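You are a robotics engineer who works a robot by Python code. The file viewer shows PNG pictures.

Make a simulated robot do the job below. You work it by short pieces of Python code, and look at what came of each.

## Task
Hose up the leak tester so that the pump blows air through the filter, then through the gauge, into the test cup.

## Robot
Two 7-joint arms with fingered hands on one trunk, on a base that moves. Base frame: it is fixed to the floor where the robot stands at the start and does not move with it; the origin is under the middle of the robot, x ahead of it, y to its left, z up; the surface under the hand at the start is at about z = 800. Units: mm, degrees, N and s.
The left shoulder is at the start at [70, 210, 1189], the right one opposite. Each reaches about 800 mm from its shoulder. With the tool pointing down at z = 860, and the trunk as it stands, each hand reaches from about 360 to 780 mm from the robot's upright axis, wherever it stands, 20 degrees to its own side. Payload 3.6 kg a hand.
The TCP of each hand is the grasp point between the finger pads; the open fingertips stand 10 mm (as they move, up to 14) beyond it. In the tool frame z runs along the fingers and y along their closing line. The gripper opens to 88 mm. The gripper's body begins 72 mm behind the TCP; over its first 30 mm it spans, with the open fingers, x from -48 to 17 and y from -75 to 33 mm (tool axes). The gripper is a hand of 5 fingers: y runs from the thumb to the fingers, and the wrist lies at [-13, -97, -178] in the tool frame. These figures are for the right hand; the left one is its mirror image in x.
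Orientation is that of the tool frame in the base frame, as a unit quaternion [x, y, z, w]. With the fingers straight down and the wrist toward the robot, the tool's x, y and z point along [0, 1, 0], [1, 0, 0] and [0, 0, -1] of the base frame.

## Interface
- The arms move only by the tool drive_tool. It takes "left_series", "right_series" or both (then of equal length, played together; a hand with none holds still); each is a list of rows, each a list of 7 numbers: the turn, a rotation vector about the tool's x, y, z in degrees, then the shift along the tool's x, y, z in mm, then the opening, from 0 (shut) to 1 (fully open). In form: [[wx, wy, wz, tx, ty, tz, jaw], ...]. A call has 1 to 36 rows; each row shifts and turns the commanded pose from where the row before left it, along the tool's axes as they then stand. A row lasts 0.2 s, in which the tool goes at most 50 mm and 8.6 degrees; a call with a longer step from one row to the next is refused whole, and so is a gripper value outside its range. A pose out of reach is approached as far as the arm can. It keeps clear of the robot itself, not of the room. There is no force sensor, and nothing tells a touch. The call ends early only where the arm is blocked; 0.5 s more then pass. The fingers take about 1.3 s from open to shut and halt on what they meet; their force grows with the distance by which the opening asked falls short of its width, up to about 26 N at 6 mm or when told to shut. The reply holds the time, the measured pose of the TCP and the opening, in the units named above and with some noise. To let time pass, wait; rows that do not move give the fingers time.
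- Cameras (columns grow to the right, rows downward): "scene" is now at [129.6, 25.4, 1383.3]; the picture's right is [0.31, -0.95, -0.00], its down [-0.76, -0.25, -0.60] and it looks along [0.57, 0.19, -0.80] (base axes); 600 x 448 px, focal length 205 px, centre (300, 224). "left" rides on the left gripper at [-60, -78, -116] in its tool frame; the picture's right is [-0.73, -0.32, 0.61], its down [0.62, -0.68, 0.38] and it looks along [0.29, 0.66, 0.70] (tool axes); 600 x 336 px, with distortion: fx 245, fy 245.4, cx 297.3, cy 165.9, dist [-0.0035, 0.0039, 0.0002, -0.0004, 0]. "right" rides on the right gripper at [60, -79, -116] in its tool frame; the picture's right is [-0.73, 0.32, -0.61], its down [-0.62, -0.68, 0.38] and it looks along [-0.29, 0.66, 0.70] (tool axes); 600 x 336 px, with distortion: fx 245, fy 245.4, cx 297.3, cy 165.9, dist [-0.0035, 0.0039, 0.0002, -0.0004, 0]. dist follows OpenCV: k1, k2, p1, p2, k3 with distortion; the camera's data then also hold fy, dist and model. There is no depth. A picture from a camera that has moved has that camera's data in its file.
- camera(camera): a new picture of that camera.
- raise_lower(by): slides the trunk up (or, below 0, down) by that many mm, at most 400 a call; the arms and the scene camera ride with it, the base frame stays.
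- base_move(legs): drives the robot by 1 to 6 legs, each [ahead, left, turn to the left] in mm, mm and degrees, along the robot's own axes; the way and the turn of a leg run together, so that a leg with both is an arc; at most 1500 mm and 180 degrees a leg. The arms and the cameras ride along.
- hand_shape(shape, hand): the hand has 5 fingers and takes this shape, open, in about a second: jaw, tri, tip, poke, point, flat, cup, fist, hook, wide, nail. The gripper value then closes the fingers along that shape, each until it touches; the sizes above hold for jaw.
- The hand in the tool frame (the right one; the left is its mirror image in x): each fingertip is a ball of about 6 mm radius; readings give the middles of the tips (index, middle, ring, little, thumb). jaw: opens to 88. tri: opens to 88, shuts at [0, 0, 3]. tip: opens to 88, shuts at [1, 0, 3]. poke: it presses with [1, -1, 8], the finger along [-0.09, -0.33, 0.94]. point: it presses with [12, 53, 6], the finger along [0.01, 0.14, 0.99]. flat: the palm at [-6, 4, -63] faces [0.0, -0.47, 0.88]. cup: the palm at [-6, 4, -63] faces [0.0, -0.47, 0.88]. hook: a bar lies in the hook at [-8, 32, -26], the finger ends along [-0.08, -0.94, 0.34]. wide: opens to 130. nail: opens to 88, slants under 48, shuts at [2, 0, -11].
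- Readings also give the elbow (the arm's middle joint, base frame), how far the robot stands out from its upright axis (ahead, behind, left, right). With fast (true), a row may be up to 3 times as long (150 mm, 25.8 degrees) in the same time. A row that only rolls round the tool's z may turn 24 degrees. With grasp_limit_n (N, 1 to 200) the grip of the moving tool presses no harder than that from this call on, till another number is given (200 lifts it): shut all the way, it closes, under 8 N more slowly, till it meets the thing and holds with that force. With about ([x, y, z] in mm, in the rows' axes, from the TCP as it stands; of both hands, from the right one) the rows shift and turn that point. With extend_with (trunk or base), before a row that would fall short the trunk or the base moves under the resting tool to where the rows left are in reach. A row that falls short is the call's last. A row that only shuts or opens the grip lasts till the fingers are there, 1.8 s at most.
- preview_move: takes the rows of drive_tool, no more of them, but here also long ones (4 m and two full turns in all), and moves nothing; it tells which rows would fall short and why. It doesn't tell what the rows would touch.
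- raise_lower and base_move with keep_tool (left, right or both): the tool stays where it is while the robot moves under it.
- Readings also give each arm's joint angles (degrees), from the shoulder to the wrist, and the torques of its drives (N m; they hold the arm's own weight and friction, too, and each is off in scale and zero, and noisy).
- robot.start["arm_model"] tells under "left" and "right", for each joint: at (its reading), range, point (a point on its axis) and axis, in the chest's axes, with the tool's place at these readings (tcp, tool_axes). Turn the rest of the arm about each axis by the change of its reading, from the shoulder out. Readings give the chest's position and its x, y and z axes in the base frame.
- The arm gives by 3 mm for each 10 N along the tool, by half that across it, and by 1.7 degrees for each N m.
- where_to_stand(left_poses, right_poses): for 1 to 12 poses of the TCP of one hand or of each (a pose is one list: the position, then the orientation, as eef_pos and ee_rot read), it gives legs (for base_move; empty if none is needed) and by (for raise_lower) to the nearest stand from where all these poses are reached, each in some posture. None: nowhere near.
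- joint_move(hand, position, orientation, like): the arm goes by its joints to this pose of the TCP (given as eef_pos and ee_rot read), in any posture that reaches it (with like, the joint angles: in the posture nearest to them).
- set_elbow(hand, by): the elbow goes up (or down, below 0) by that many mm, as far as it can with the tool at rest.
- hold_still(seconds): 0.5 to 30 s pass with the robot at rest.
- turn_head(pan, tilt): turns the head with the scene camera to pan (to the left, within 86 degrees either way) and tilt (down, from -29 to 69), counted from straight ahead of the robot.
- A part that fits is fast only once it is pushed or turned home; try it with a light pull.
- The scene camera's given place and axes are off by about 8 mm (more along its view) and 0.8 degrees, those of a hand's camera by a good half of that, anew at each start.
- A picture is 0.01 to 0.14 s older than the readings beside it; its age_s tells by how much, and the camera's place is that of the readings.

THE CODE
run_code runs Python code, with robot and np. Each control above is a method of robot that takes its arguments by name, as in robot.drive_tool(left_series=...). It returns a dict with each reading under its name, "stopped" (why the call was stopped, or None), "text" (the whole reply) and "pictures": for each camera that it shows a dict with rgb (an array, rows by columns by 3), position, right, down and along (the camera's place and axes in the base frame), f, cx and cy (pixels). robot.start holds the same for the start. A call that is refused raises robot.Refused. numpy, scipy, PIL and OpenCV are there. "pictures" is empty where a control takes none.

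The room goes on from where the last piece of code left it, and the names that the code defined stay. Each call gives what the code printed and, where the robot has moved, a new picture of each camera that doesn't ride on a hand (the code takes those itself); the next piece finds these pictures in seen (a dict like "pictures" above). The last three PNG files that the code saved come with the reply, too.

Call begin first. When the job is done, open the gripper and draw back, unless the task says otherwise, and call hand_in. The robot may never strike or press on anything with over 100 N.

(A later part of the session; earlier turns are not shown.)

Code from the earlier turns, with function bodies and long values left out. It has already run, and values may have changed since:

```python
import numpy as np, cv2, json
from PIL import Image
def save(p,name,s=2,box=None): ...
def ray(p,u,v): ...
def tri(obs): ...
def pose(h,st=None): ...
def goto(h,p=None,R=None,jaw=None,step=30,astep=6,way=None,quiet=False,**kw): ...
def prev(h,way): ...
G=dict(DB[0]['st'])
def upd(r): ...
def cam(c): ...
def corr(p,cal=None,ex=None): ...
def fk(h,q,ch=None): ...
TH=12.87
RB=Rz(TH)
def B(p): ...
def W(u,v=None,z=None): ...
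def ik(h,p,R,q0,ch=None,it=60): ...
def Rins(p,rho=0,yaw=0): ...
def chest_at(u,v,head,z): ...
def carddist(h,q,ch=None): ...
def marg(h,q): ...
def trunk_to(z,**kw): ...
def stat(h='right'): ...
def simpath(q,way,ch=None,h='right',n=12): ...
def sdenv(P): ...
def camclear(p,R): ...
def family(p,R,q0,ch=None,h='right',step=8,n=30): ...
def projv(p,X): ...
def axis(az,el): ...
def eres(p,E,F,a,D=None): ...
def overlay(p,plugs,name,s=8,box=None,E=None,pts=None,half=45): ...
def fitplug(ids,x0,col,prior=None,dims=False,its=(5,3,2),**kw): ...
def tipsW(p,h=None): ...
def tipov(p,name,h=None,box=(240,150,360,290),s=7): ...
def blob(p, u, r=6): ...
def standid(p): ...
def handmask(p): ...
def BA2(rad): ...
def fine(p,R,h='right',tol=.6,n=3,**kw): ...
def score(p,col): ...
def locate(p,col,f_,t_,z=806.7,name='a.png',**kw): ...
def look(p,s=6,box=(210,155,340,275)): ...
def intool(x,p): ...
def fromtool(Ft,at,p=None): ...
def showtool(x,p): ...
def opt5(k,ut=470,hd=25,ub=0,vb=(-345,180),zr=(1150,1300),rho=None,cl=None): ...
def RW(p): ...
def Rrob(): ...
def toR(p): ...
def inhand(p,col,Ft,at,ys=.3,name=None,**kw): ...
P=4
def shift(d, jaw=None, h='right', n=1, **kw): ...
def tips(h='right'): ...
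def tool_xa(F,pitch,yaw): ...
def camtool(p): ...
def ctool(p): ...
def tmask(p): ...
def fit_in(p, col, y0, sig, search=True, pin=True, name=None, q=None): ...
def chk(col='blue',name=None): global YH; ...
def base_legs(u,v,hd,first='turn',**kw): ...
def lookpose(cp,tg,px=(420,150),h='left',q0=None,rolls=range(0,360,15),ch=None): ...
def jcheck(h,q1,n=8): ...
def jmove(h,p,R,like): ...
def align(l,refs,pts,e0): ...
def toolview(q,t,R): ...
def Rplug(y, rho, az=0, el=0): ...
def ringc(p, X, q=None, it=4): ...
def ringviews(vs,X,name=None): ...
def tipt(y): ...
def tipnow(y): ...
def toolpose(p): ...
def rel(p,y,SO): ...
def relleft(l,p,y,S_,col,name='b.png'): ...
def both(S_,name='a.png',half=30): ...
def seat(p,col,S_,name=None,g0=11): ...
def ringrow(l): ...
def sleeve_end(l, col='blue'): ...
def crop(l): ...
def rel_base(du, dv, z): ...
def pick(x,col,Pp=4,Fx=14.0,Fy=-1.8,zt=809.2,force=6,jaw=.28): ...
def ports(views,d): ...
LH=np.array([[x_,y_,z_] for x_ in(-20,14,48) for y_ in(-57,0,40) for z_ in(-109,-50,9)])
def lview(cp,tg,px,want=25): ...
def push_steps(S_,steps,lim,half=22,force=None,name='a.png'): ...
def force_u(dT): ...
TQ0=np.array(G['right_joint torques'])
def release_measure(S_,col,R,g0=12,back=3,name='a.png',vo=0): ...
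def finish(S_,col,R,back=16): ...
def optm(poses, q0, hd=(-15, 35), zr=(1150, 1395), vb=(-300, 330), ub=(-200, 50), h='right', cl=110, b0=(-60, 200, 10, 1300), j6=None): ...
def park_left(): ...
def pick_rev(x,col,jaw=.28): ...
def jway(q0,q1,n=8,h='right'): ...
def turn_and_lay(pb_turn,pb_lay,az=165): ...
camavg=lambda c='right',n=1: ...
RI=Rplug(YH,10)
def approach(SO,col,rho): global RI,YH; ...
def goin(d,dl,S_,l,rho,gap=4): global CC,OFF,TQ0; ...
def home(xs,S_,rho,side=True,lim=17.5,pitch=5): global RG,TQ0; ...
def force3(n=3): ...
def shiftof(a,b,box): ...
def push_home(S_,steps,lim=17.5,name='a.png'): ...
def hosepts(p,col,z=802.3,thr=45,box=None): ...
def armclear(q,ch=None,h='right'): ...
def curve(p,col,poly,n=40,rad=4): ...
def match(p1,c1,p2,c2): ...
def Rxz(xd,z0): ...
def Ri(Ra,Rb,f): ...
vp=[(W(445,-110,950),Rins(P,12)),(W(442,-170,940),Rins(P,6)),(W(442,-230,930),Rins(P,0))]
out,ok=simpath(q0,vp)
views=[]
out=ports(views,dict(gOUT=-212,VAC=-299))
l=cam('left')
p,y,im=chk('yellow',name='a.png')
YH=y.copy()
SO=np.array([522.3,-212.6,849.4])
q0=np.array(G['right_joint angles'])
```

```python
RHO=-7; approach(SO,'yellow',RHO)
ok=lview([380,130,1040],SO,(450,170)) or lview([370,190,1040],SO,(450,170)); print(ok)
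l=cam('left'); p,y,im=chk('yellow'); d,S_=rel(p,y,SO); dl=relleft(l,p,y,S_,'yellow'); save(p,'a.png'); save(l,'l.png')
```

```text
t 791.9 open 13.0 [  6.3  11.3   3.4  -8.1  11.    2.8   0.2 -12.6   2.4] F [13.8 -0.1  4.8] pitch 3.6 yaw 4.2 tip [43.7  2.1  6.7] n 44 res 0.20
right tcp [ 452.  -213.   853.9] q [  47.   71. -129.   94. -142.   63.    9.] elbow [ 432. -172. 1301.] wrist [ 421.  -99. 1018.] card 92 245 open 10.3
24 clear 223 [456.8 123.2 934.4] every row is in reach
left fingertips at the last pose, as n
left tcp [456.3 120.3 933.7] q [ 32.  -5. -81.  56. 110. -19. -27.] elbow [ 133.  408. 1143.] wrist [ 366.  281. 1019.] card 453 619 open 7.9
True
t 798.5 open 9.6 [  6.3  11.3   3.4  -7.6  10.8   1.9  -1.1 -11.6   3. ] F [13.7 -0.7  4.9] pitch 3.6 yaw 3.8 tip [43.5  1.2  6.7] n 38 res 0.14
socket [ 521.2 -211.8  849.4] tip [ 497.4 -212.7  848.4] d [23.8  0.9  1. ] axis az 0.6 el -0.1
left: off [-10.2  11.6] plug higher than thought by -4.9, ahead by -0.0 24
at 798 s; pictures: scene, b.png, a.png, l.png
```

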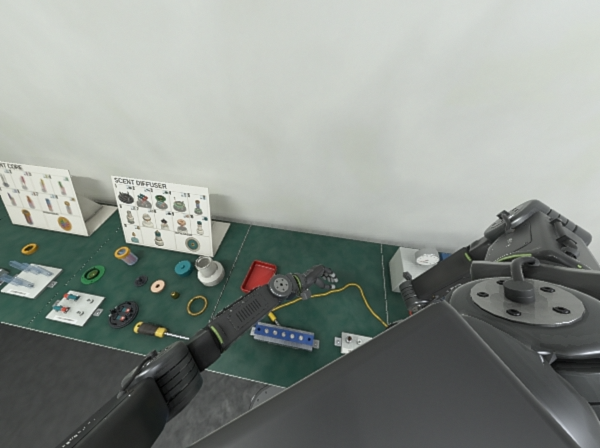

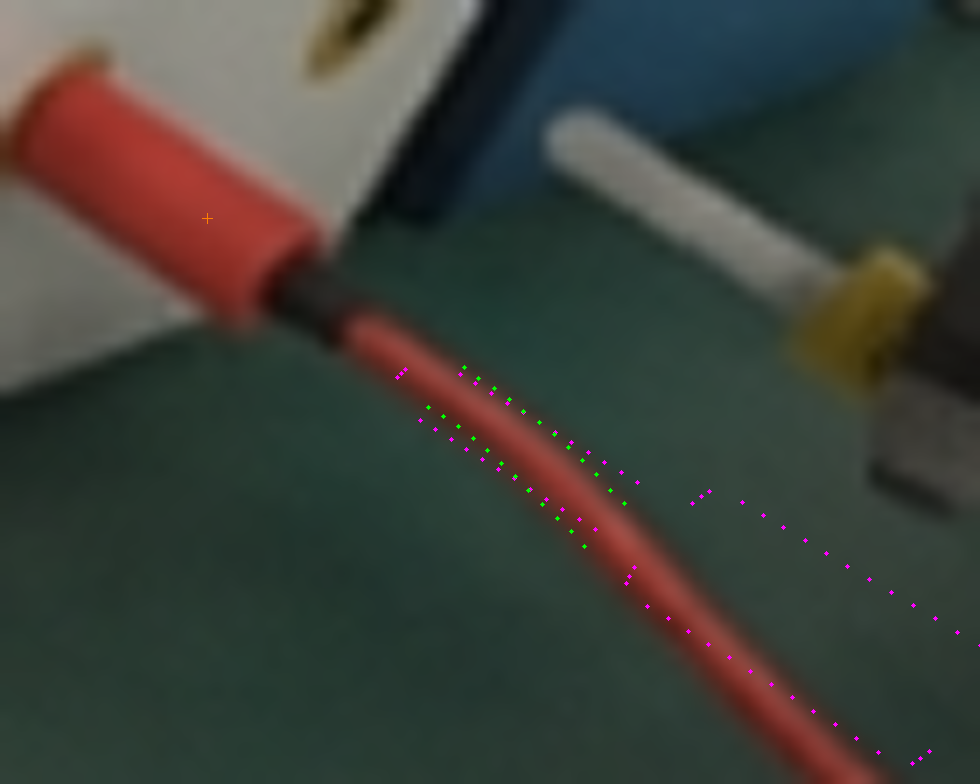

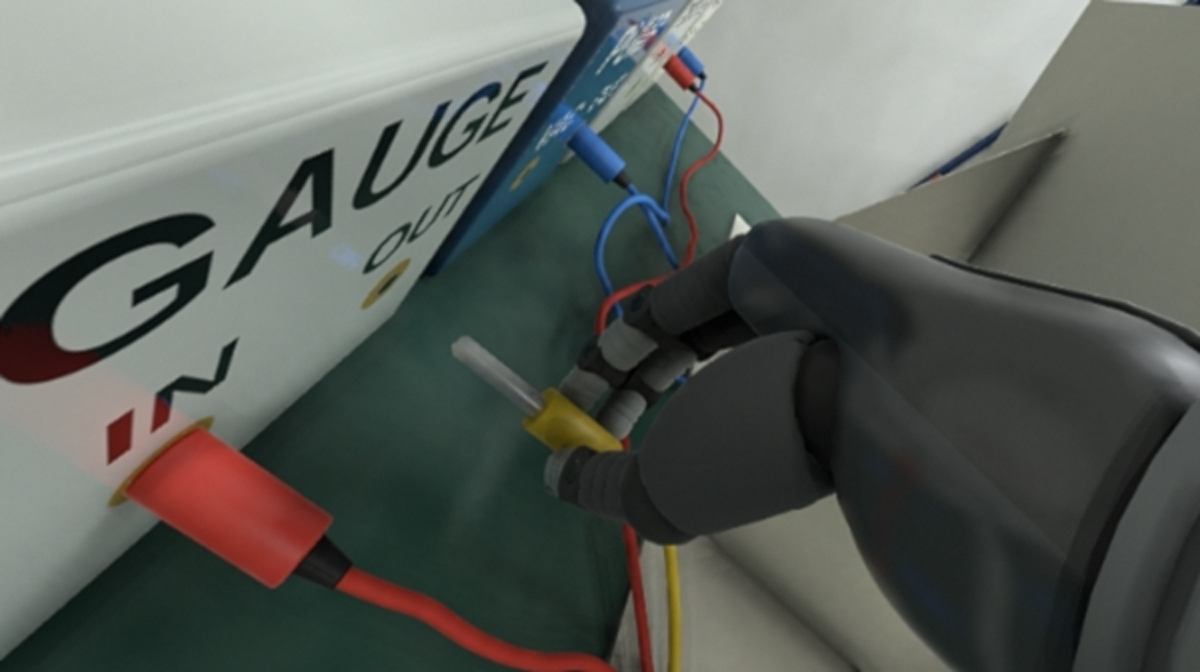

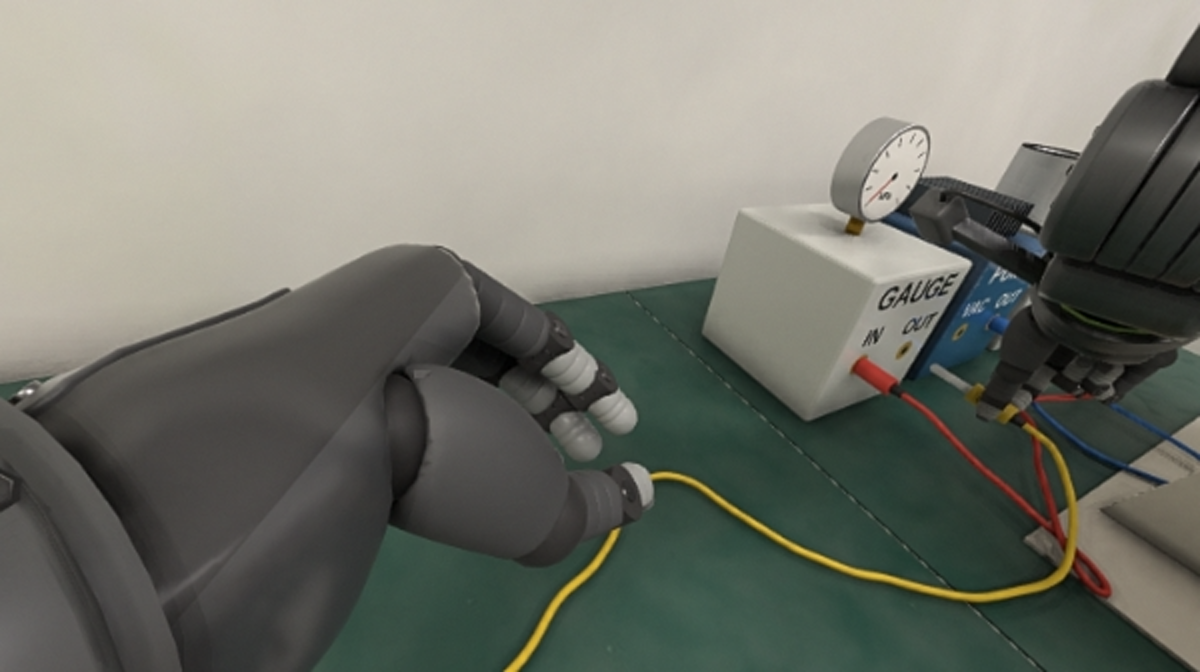

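```python
ringc0=ringc
def ringc(p,X,q=None,it=4):
    p2=dict(p); im=p['rgb'].astype(int).copy(); red=(im[...,0]-im[...,1])>45; red=cv2.dilate(red.astype(np.uint8),np.ones((5,5),np.uint8))>0
    im[red]=128; p2['rgb']=im.astype(np.uint8); return ringc0(p2,X,q,it)
dl=relleft(l,p,y,S_,'yellow')
```

```text
left: off [ 0.4 -2.7] plug higher than thought by 3.3, ahead by -0.4 32
at 798 s; pictures: b.png
```

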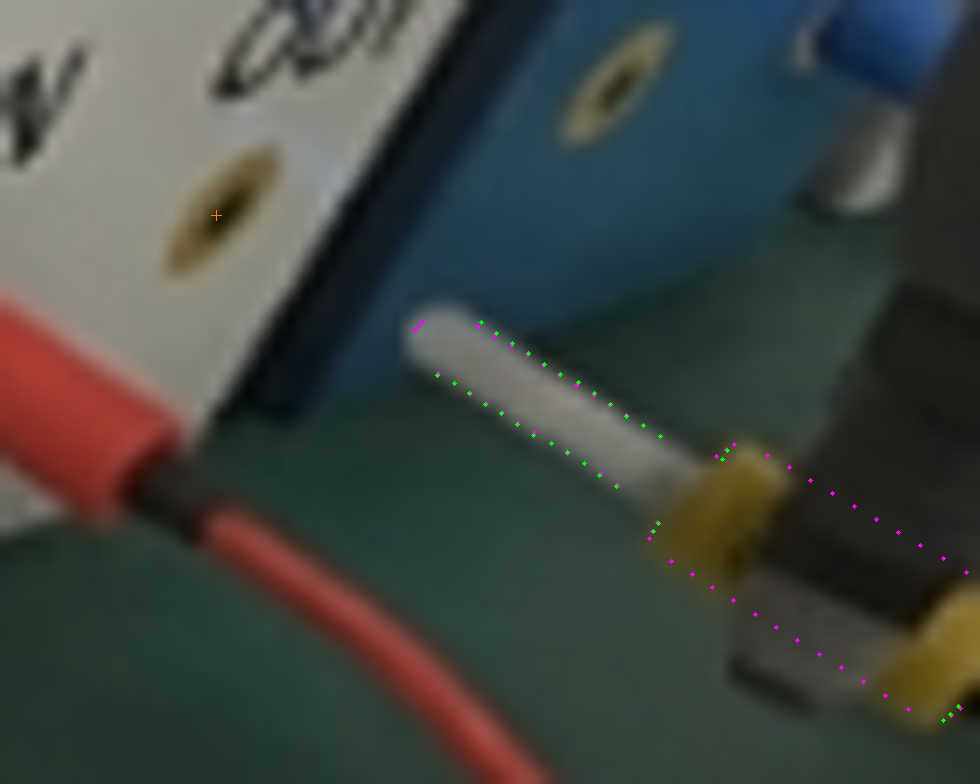

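```python
ql=np.array(G['left_joint angles']); best=[]
for cp in [(420,60,900),(420,80,920),(400,100,930),(430,100,900),(400,60,950)]:
  for px in [(450,170),(480,100),(400,80),(500,250)]:
    for o in lookpose(cp,SO,px=px,q0=ql,rolls=range(0,360,20)):
        Pb=(LH@o[3].T+o[2])@RB; _,_,pts,_=fk('left',o[4]); wz=pts[5][2]
        if o[1]>8 and Pb[:,2].min()>845 and sdenv(Pb).min()>30 and wz>930 and Pb[:,1].min()>-70: best.append((cp,px,round(o[0]),round(o[1]),B(o[2]).round(),Pb[:,2].min().round(),round(wz),o))
best.sort(key=lambda b:(b[0][2],b[2]))
for b in best[:14]: print(b[:-1])
```

```text
at 798 s; pictures: none, as the robot has not moved
```

```python
obs,ims=ringviews(views+[p],W(SO)); X,e=tri(obs); print(B(X),e)
for k in range(3): X,e=tri([obs[k],obs[3]]); print(k,B(X),e)
qq=corr(p)
Image.fromarray(np.hstack([overlay(qq,[],None,10,(45,195,125,265)),overlay(qq,[],None,10,(155,105,235,175))])).save('a.png')
```

```text
[ 522.4 -213.6  847.5] [0.4 1.1 0.6 0.8]
0 [ 522.6 -215.6  844.5] [0.5 0.5]
1 [ 523.1 -216.8  843.3] [0.6 0.6]
2 [ 521.8 -212.8  848.2] [0.3 0.3]
at 798 s; pictures: a.png
```

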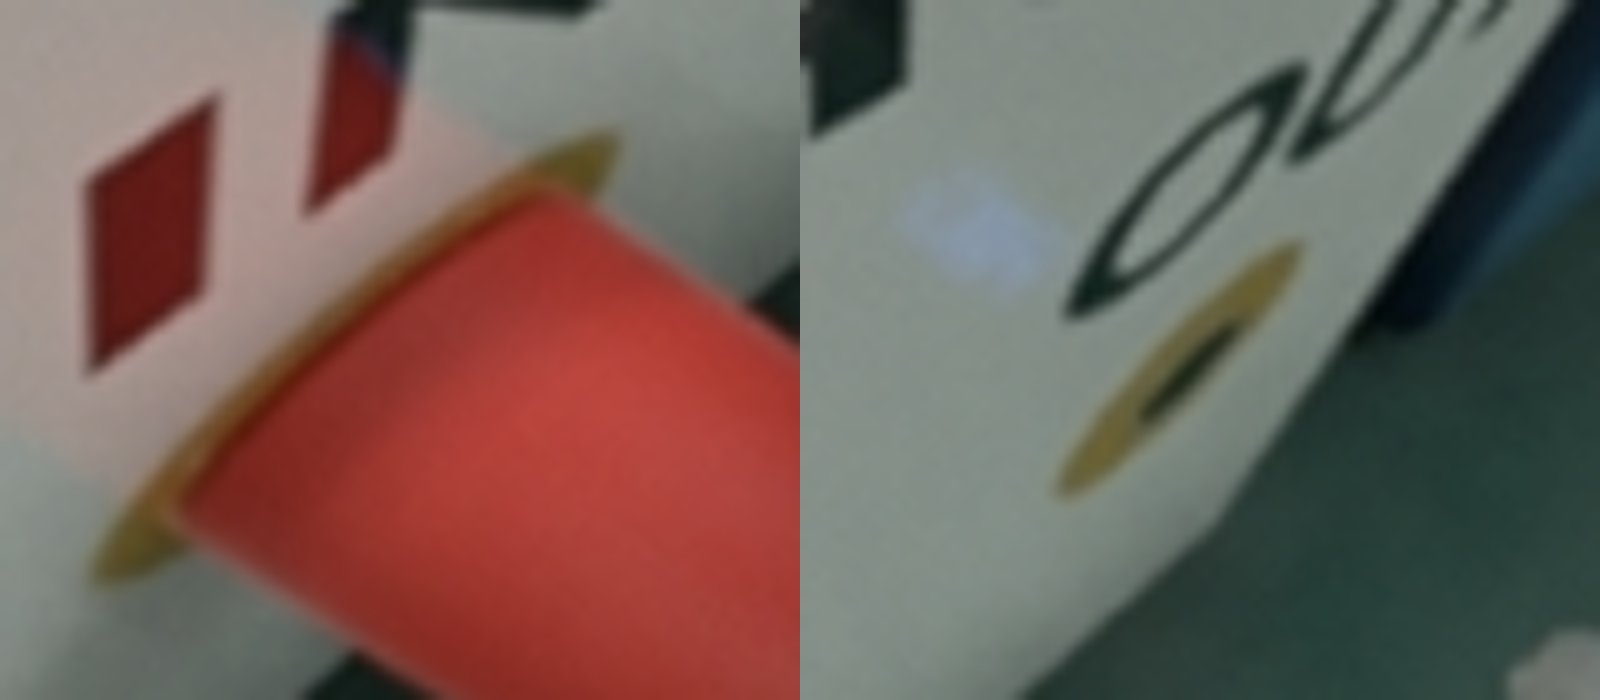

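```python
def e2(a,b,box,x0=0): return [np.array([(q[0]-x0)/10-.5+box[0],q[1]/10-.5+box[1]]) for q in(a,b)]
ein=e2((95,582),(620,132),(45,195)); eout=e2((1058,495),(1303,241),(155,105),800)
def cray(es):
    o,d1=ray(qq,*es[0]); _,d2=ray(qq,*es[1]); d_=d1+d2; d_/=np.linalg.norm(d_); return o,d_,np.arccos(d1@d2)/2
for z0 in (845,847,849.4,851):
    r=[]
    for es in(ein,eout):
        o,d_,ha=cray(es); t=(z0-o[2])/d_[2]; r.append((B(o+t*d_),t*np.sin(ha)))
    print(z0,r[0],r[1],'dv %.2f'%(r[0][0][1]-r[1][0][1]))
```

```text
845 (array([ 522.1, -153.2,  845. ]), np.float64(9.587792407051612)) (array([ 521.9, -215.8,  845. ]), np.float64(9.479710017313492)) dv 62.58
847 (array([ 521.6, -152.7,  847. ]), np.float64(9.416413216257634)) (array([ 521.5, -214.1,  847. ]), np.float64(9.310262769943611)) dv 61.46
849.4 (array([ 521.1, -152. ,  849.4]), np.float64(9.210758187304865)) (array([ 521. , -212.1,  849.4]), np.float64(9.106926073099757)) dv 60.12
851 (array([ 520.7, -151.6,  851. ]), np.float64(9.073654834669682)) (array([ 520.6, -210.8,  851. ]), np.float64(8.971368275203849)) dv 59.23
at 798 s; pictures: none, as the robot has not moved
```

```python
HALF=30; goin(d,1.4,S_,l,RHO)
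l=cam('left'); p,y,im=chk('yellow'); dl2=relleft(l,p,y,S_,'yellow',name='a.png')
```

```text
t 800.3 open 9.9 [  7.6  11.3   2.7  -6.1  10.9   2.7  -0.4 -11.7   3.1] F [14.3 -0.2  5. ] pitch 3.5 yaw 3.7 tip [44.2  1.7  6.9] n 38 res 0.16
left: off [ 1.1 -3.5] plug higher than thought by -0.3, ahead by 0.7 32
at 800 s; pictures: scene, b.png, a.png
```

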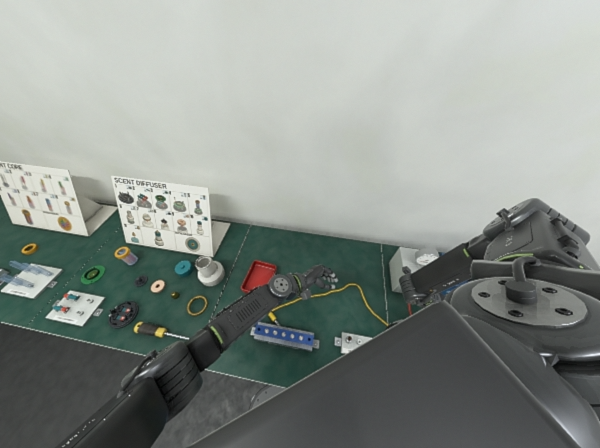

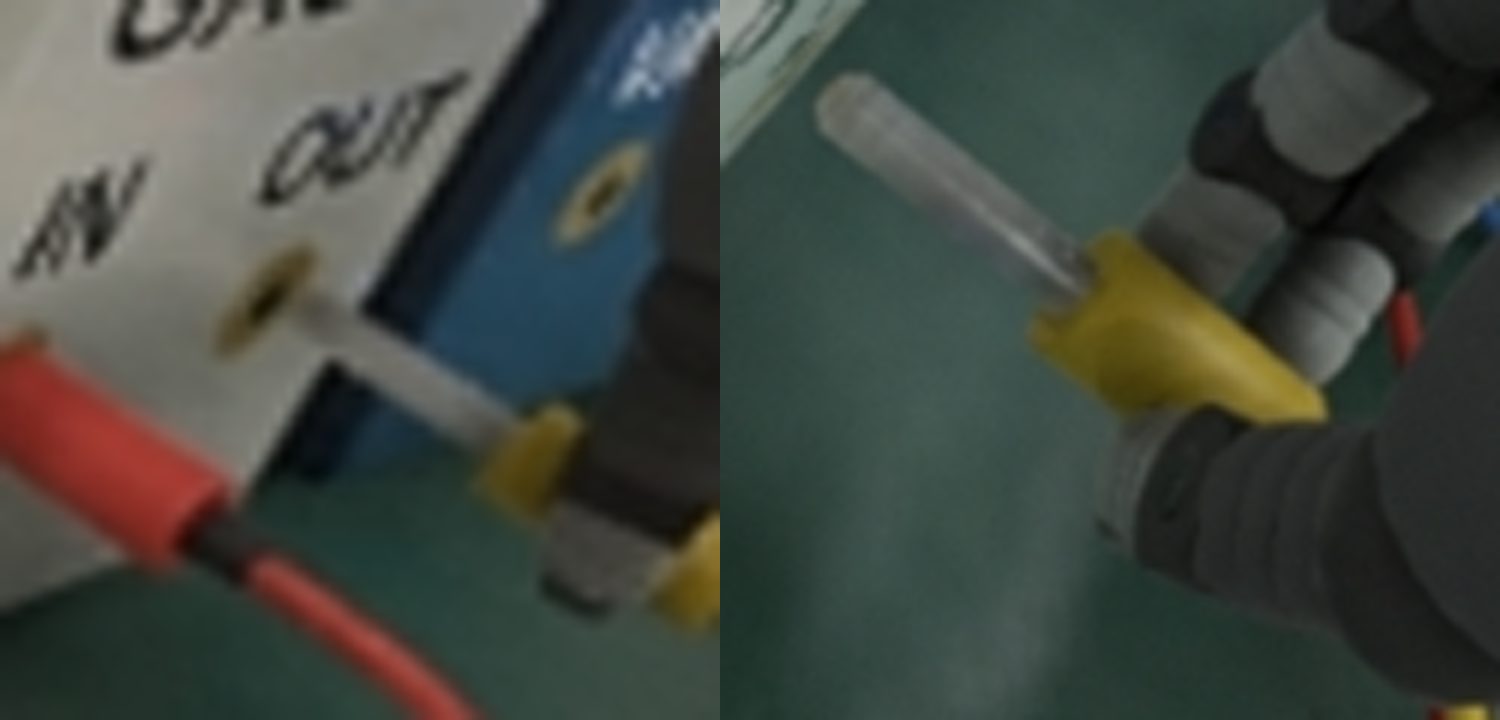

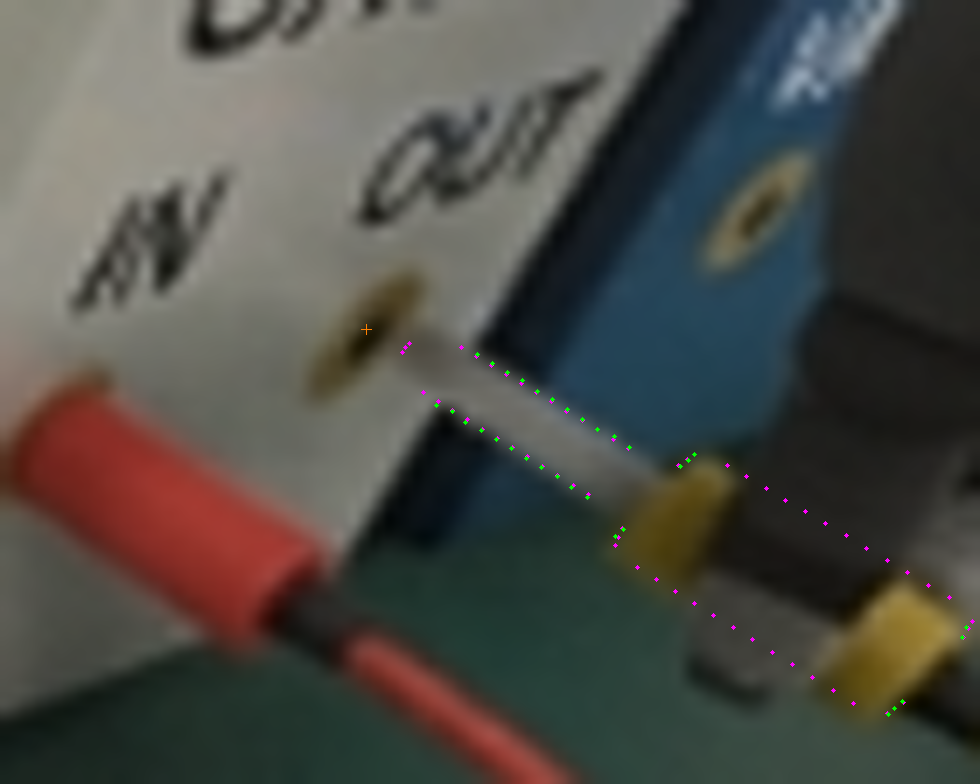

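```python
d2,S2=rel(p,y,S_); qq=corr(p); t,R=toolpose(p); F,a_=tool_xa(y[:3],*y[3:]); Fw=t+R@F; aw=R@a_
overlay(qq,[(Fw,aw)],'a.png',12,(190,135,270,205),pts=[Fw+aw*k for k in(30,34,36)])
```

```text
socket [ 520.3 -212.8  849.4] tip [ 516.9 -214.4  849. ] d [3.3 1.6 0.4] axis az 0.6 el -0.0
at 800 s; pictures: a.png
```

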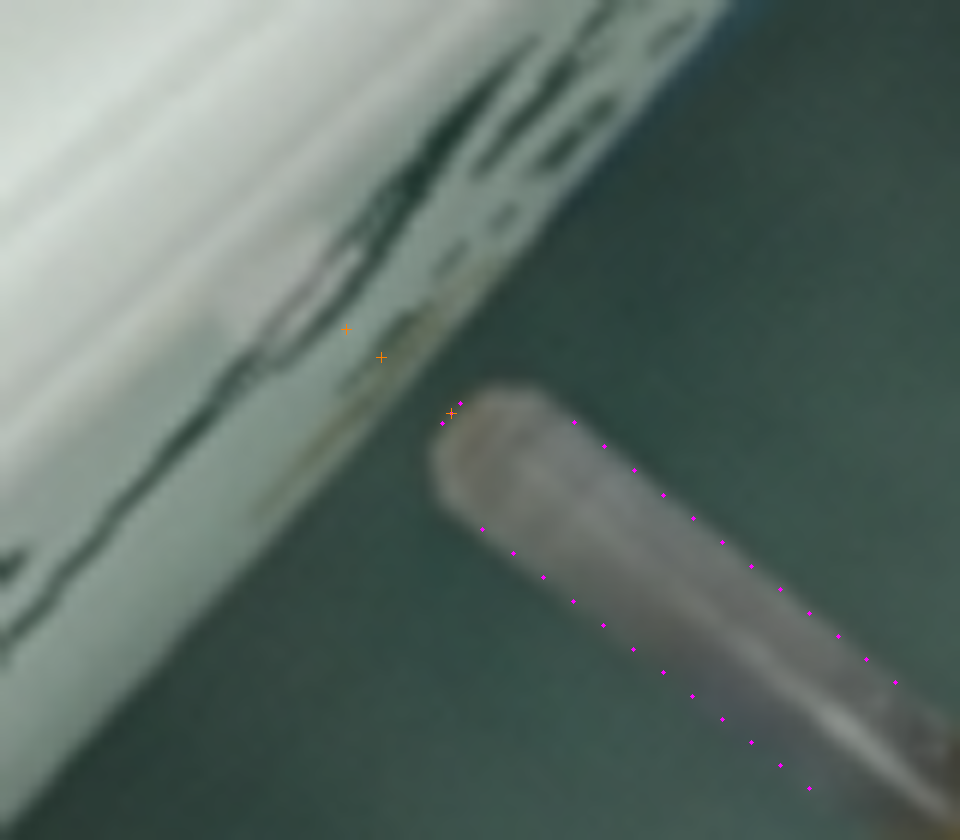

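```python
shift([0,.85,-.7]); F_=push_steps(S_,[4,3,3,3],3.5,half=HALF)
```

```text
[ 475.4 -213.   853. ] open 9.8 [  7.6  11.3   2.7  -6.1  10.9   2.7  -0.4 -11.7   3.1] F 0.4
[ 475.8 -214.1  853.9] open 9.7 [  7.6  11.3   2.7  -6.1  10.9   2.7  -0.4 -11.7   3.1] F 3.0
[ 481.3 -213.2  853.1] open 9.6 [  7.6  11.3   2.7  -6.1  10.9   2.7   0.5 -12.4   3. ] F 1.0
[ 484.5 -213.4  853.9] open 9.6 [  7.6  11.3   2.7  -6.1  10.9   2.7   0.5 -12.4   3. ] F 0.6
at 804 s; pictures: scene, a.png
```

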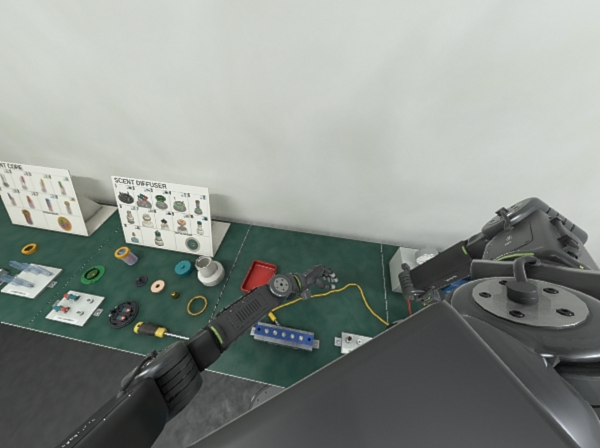

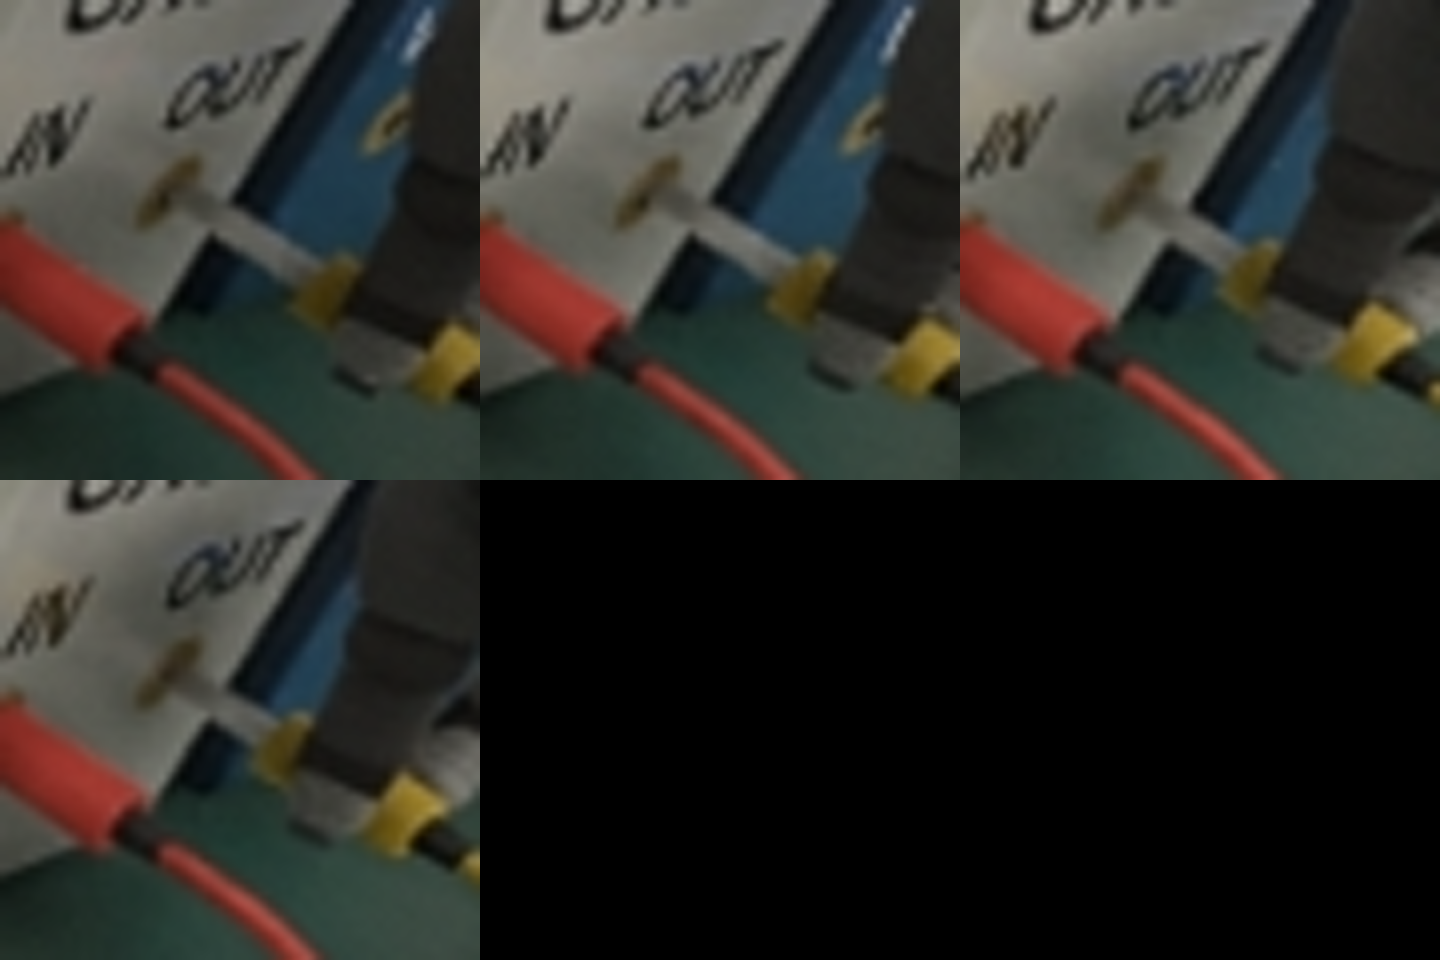

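```python
F_=push_steps(S_,[4,4,3,2,2],6,half=HALF,force=10)
```

```text
[ 486.3 -212.6  852.9] open 10.6 [  6.5  10.3   2.9  -8.    9.1   1.5   0.3 -10.8   2.3] F 3.7
[ 489.4 -213.7  853.4] open 10.3 [  6.5  10.3   2.9  -8.    9.1   1.5  -2.4 -10.7   2.5] F 8.5
limit
at 806 s; pictures: scene, a.png
```

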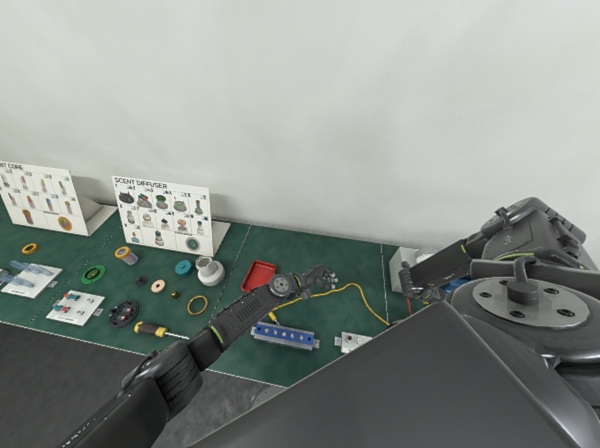

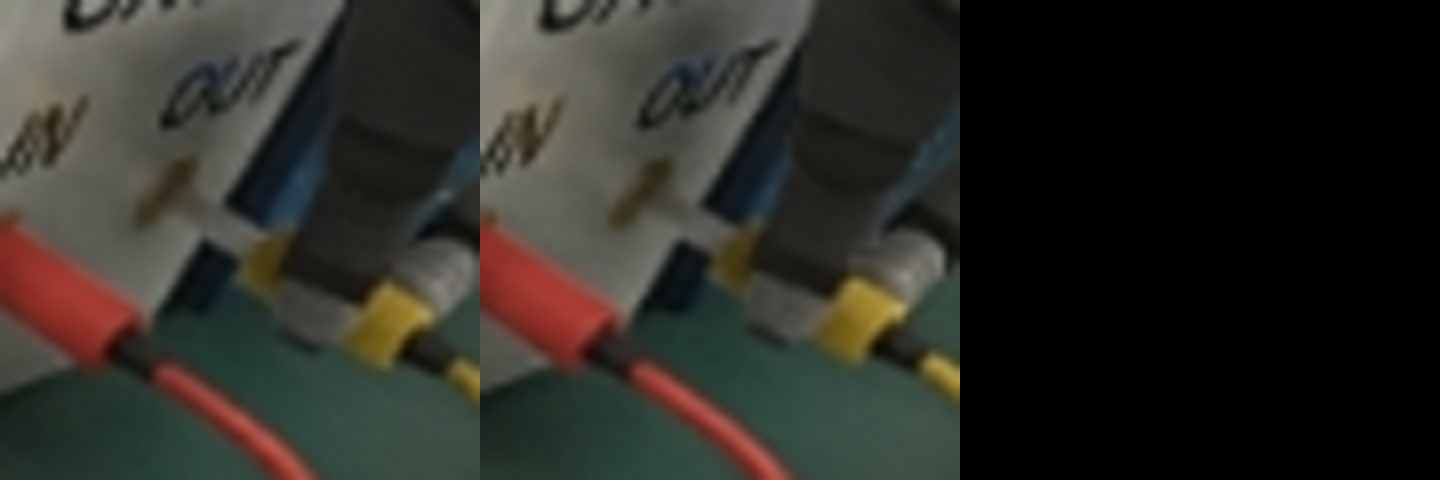

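```python
shift([0,.5,-1.1]); upd(robot.hold_still(seconds=1)); print('F %.1f'%force_u(np.array(G['right_joint torques'])-TQ0),B(pose('right')[0]),tips())
F_=push_home(S_,[1,2,2,2],8.5)
```

```text
F 8.0 [ 489.5 -213.5  852.4] [  6.5  10.3   2.9  -7.9  10.2   3.5  -0.4 -11.5   2.4]
[ 489.7 -213.5  852.2] [  6.5  10.3   2.9  -7.9  10.2   3.5  -0.4 -11.5   2.4] F 8.5
limit
at 809 s; pictures: scene, a.png
```

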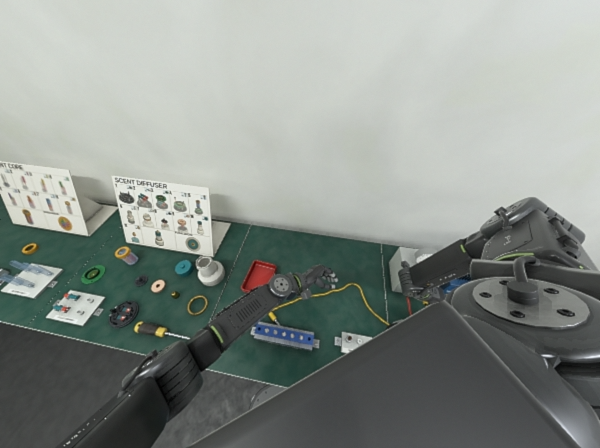

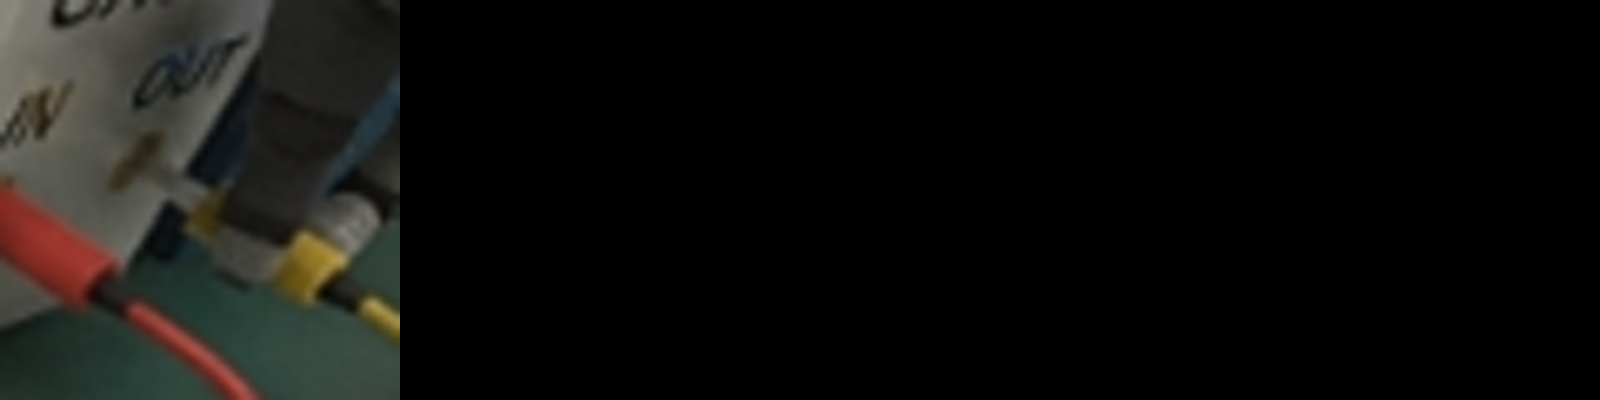

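```python
p=cam('right'); y,im=fit_in(p,'yellow',YH,[3,4,.5,.5,5],pin=False,name='b.png'); t,R=toolpose(p); F,a_=tool_xa(y[:3],*y[3:]); ab=B(R@a_); print(B(t+R@F),'az %.1f el %.1f'%(np.degrees(np.arctan2(ab[1],ab[0])),np.degrees(np.arcsin(ab[2]))),camclear(t-W(2,0,0),R)); stat()
save(p,'a.png'); l=cam('left'); save(l,'l.png',5,(380,40,600,240))
```

```text
F [13.8 -0.8  4.8] pitch 3.6 yaw 4.7 tip [43.7  1.7  6.7] n 3 res 0.02
[ 504.3 -212.1  848.5] az -0.4 el -0.2 23.47187826190935
right tcp [ 489.7 -213.5  852.2] q [  49.   70. -127.   88. -137.   61.    1.] elbow [ 437. -168. 1302.] wrist [ 459.  -99. 1018.] card 118 247 open 9.2
at 809 s; pictures: b.png, a.png, l.png
```

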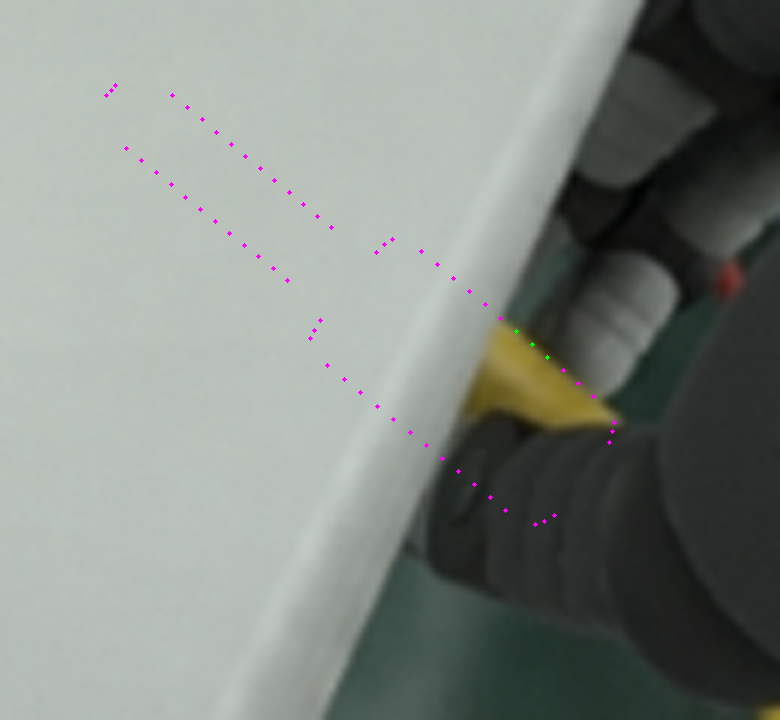

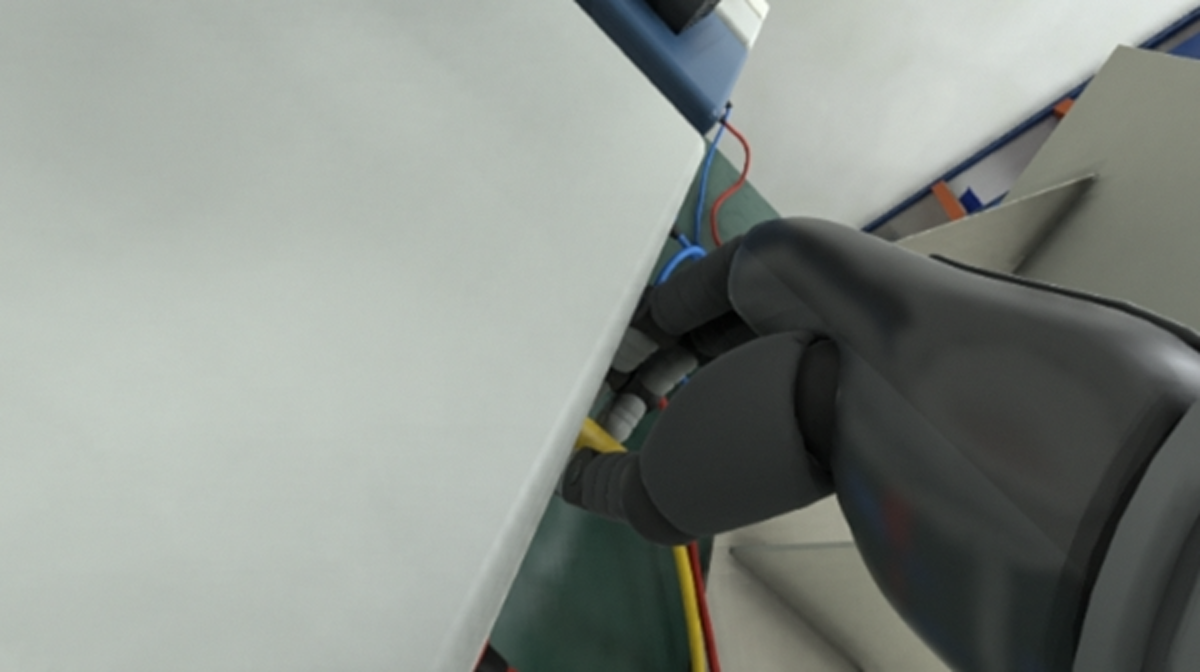

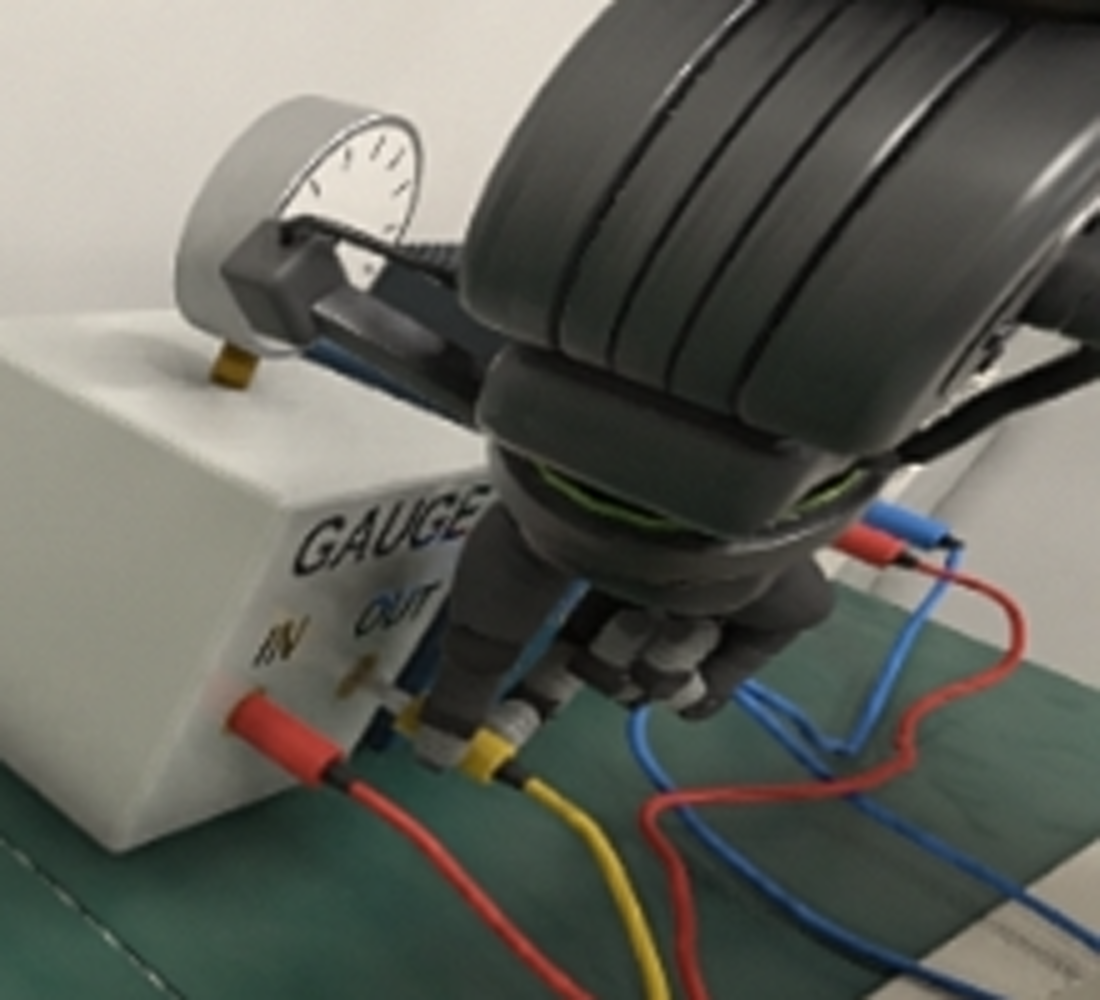

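```python
xs,p=release_measure(S_,'yellow',RI,g0=18,back=4); save(p,'b.png')
```

```text
right tcp [ 456.2 -210.3  885.9] q [  50.   78. -127.  102. -143.   68.    6.] elbow [ 424. -196. 1326.] wrist [ 423.  -96. 1051.] card 97 267 open 23.4
fit [ 501.2 -213.2  849.4   -0.5   -0. ] n [36] med res 0.16
gap 19.97967905860827
at 813 s; pictures: scene, a.png, b.png
```

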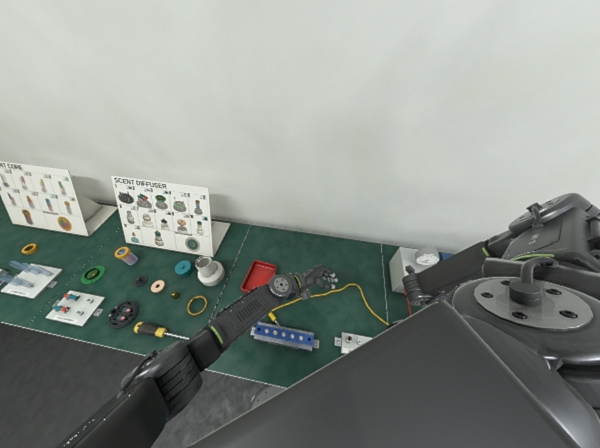

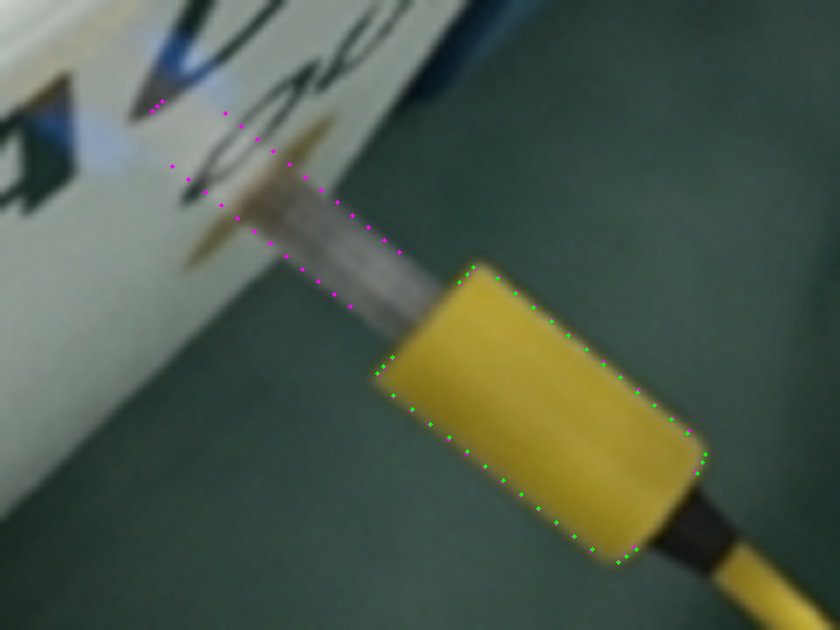

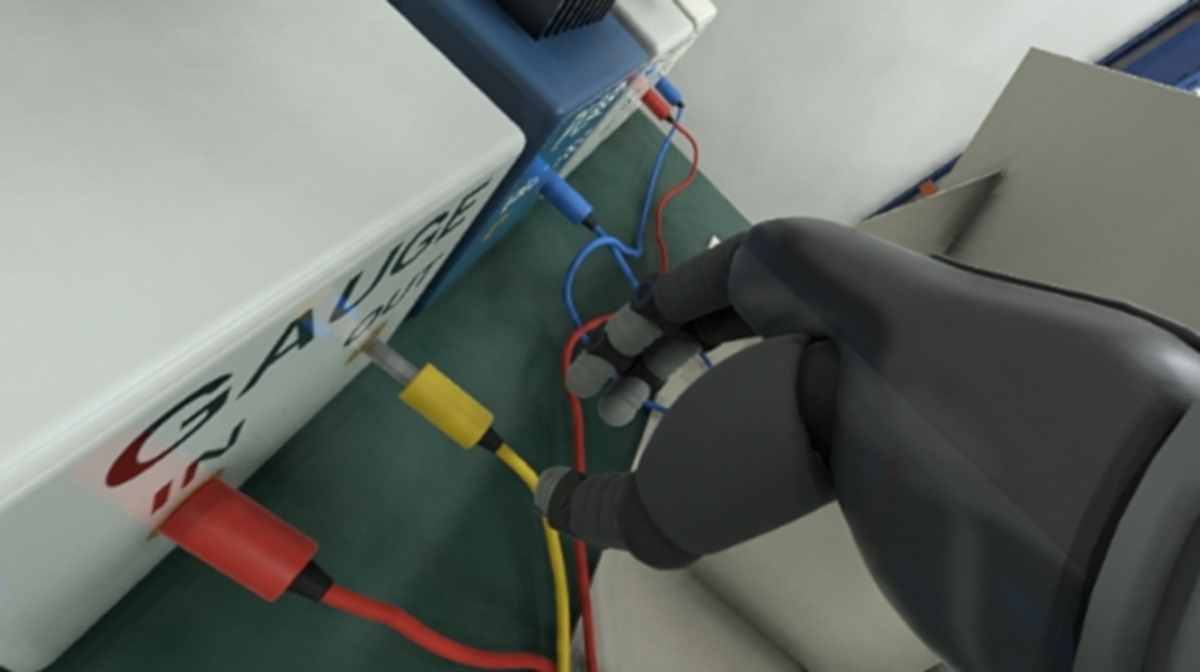

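```python
F_=home(xs,S_,RHO,side=False)
```

```text
[ 467.2 -213.6  852.3] [ 466.7 -214.7  852.2]
right tcp [ 467.2 -213.6  852.3] q [  46.   71. -126.   92. -139.   63.    9.] elbow [ 433. -174. 1298.] wrist [ 437.  -98. 1016.] card 102 243 open 22.2
[ 467.2 -213.6  852.5] 0.1 [  2.    2.9   3.6  -7.4  -3.5 -47.9   0.7 -10.5   2.9]
[ 468.7 -215.6  852.7] open 0.1 [  1.5   2.6   3.2  -7.4  -1.4 -48.5  -1.3  -9.5   2.8] F 5.7
[ 470.3 -215.2  852.2] open 0.1 [  1.5   2.6   3.2  -7.4  -1.4 -48.5  -1.7 -10.    2.8] F 9.1
[ 475.  -215.7  852.4] open 0.1 [  1.5   2.6   3.2  -7.4  -1.4 -48.5  -2.7 -10.4   2.1] F 9.7
[ 477.1 -216.4  853.1] open 0.1 [  1.5   2.6   3.2  -7.4  -1.4 -48.5  -3.8 -10.2   1.9] F 13.0
[ 477.9 -214.3  852.6] open 0.1 [  1.5   2.6   3.2  -7.4  -1.4 -48.5  -3.8 -10.2   1.9] F 15.3
[ 480.4 -215.6  853.6] open 0.1 [  1.5   2.6   3.2  -7.4  -1.4 -48.5  -4.9 -10.2   2. ] F 18.0
limit
at 825 s; pictures: scene, a.png
```

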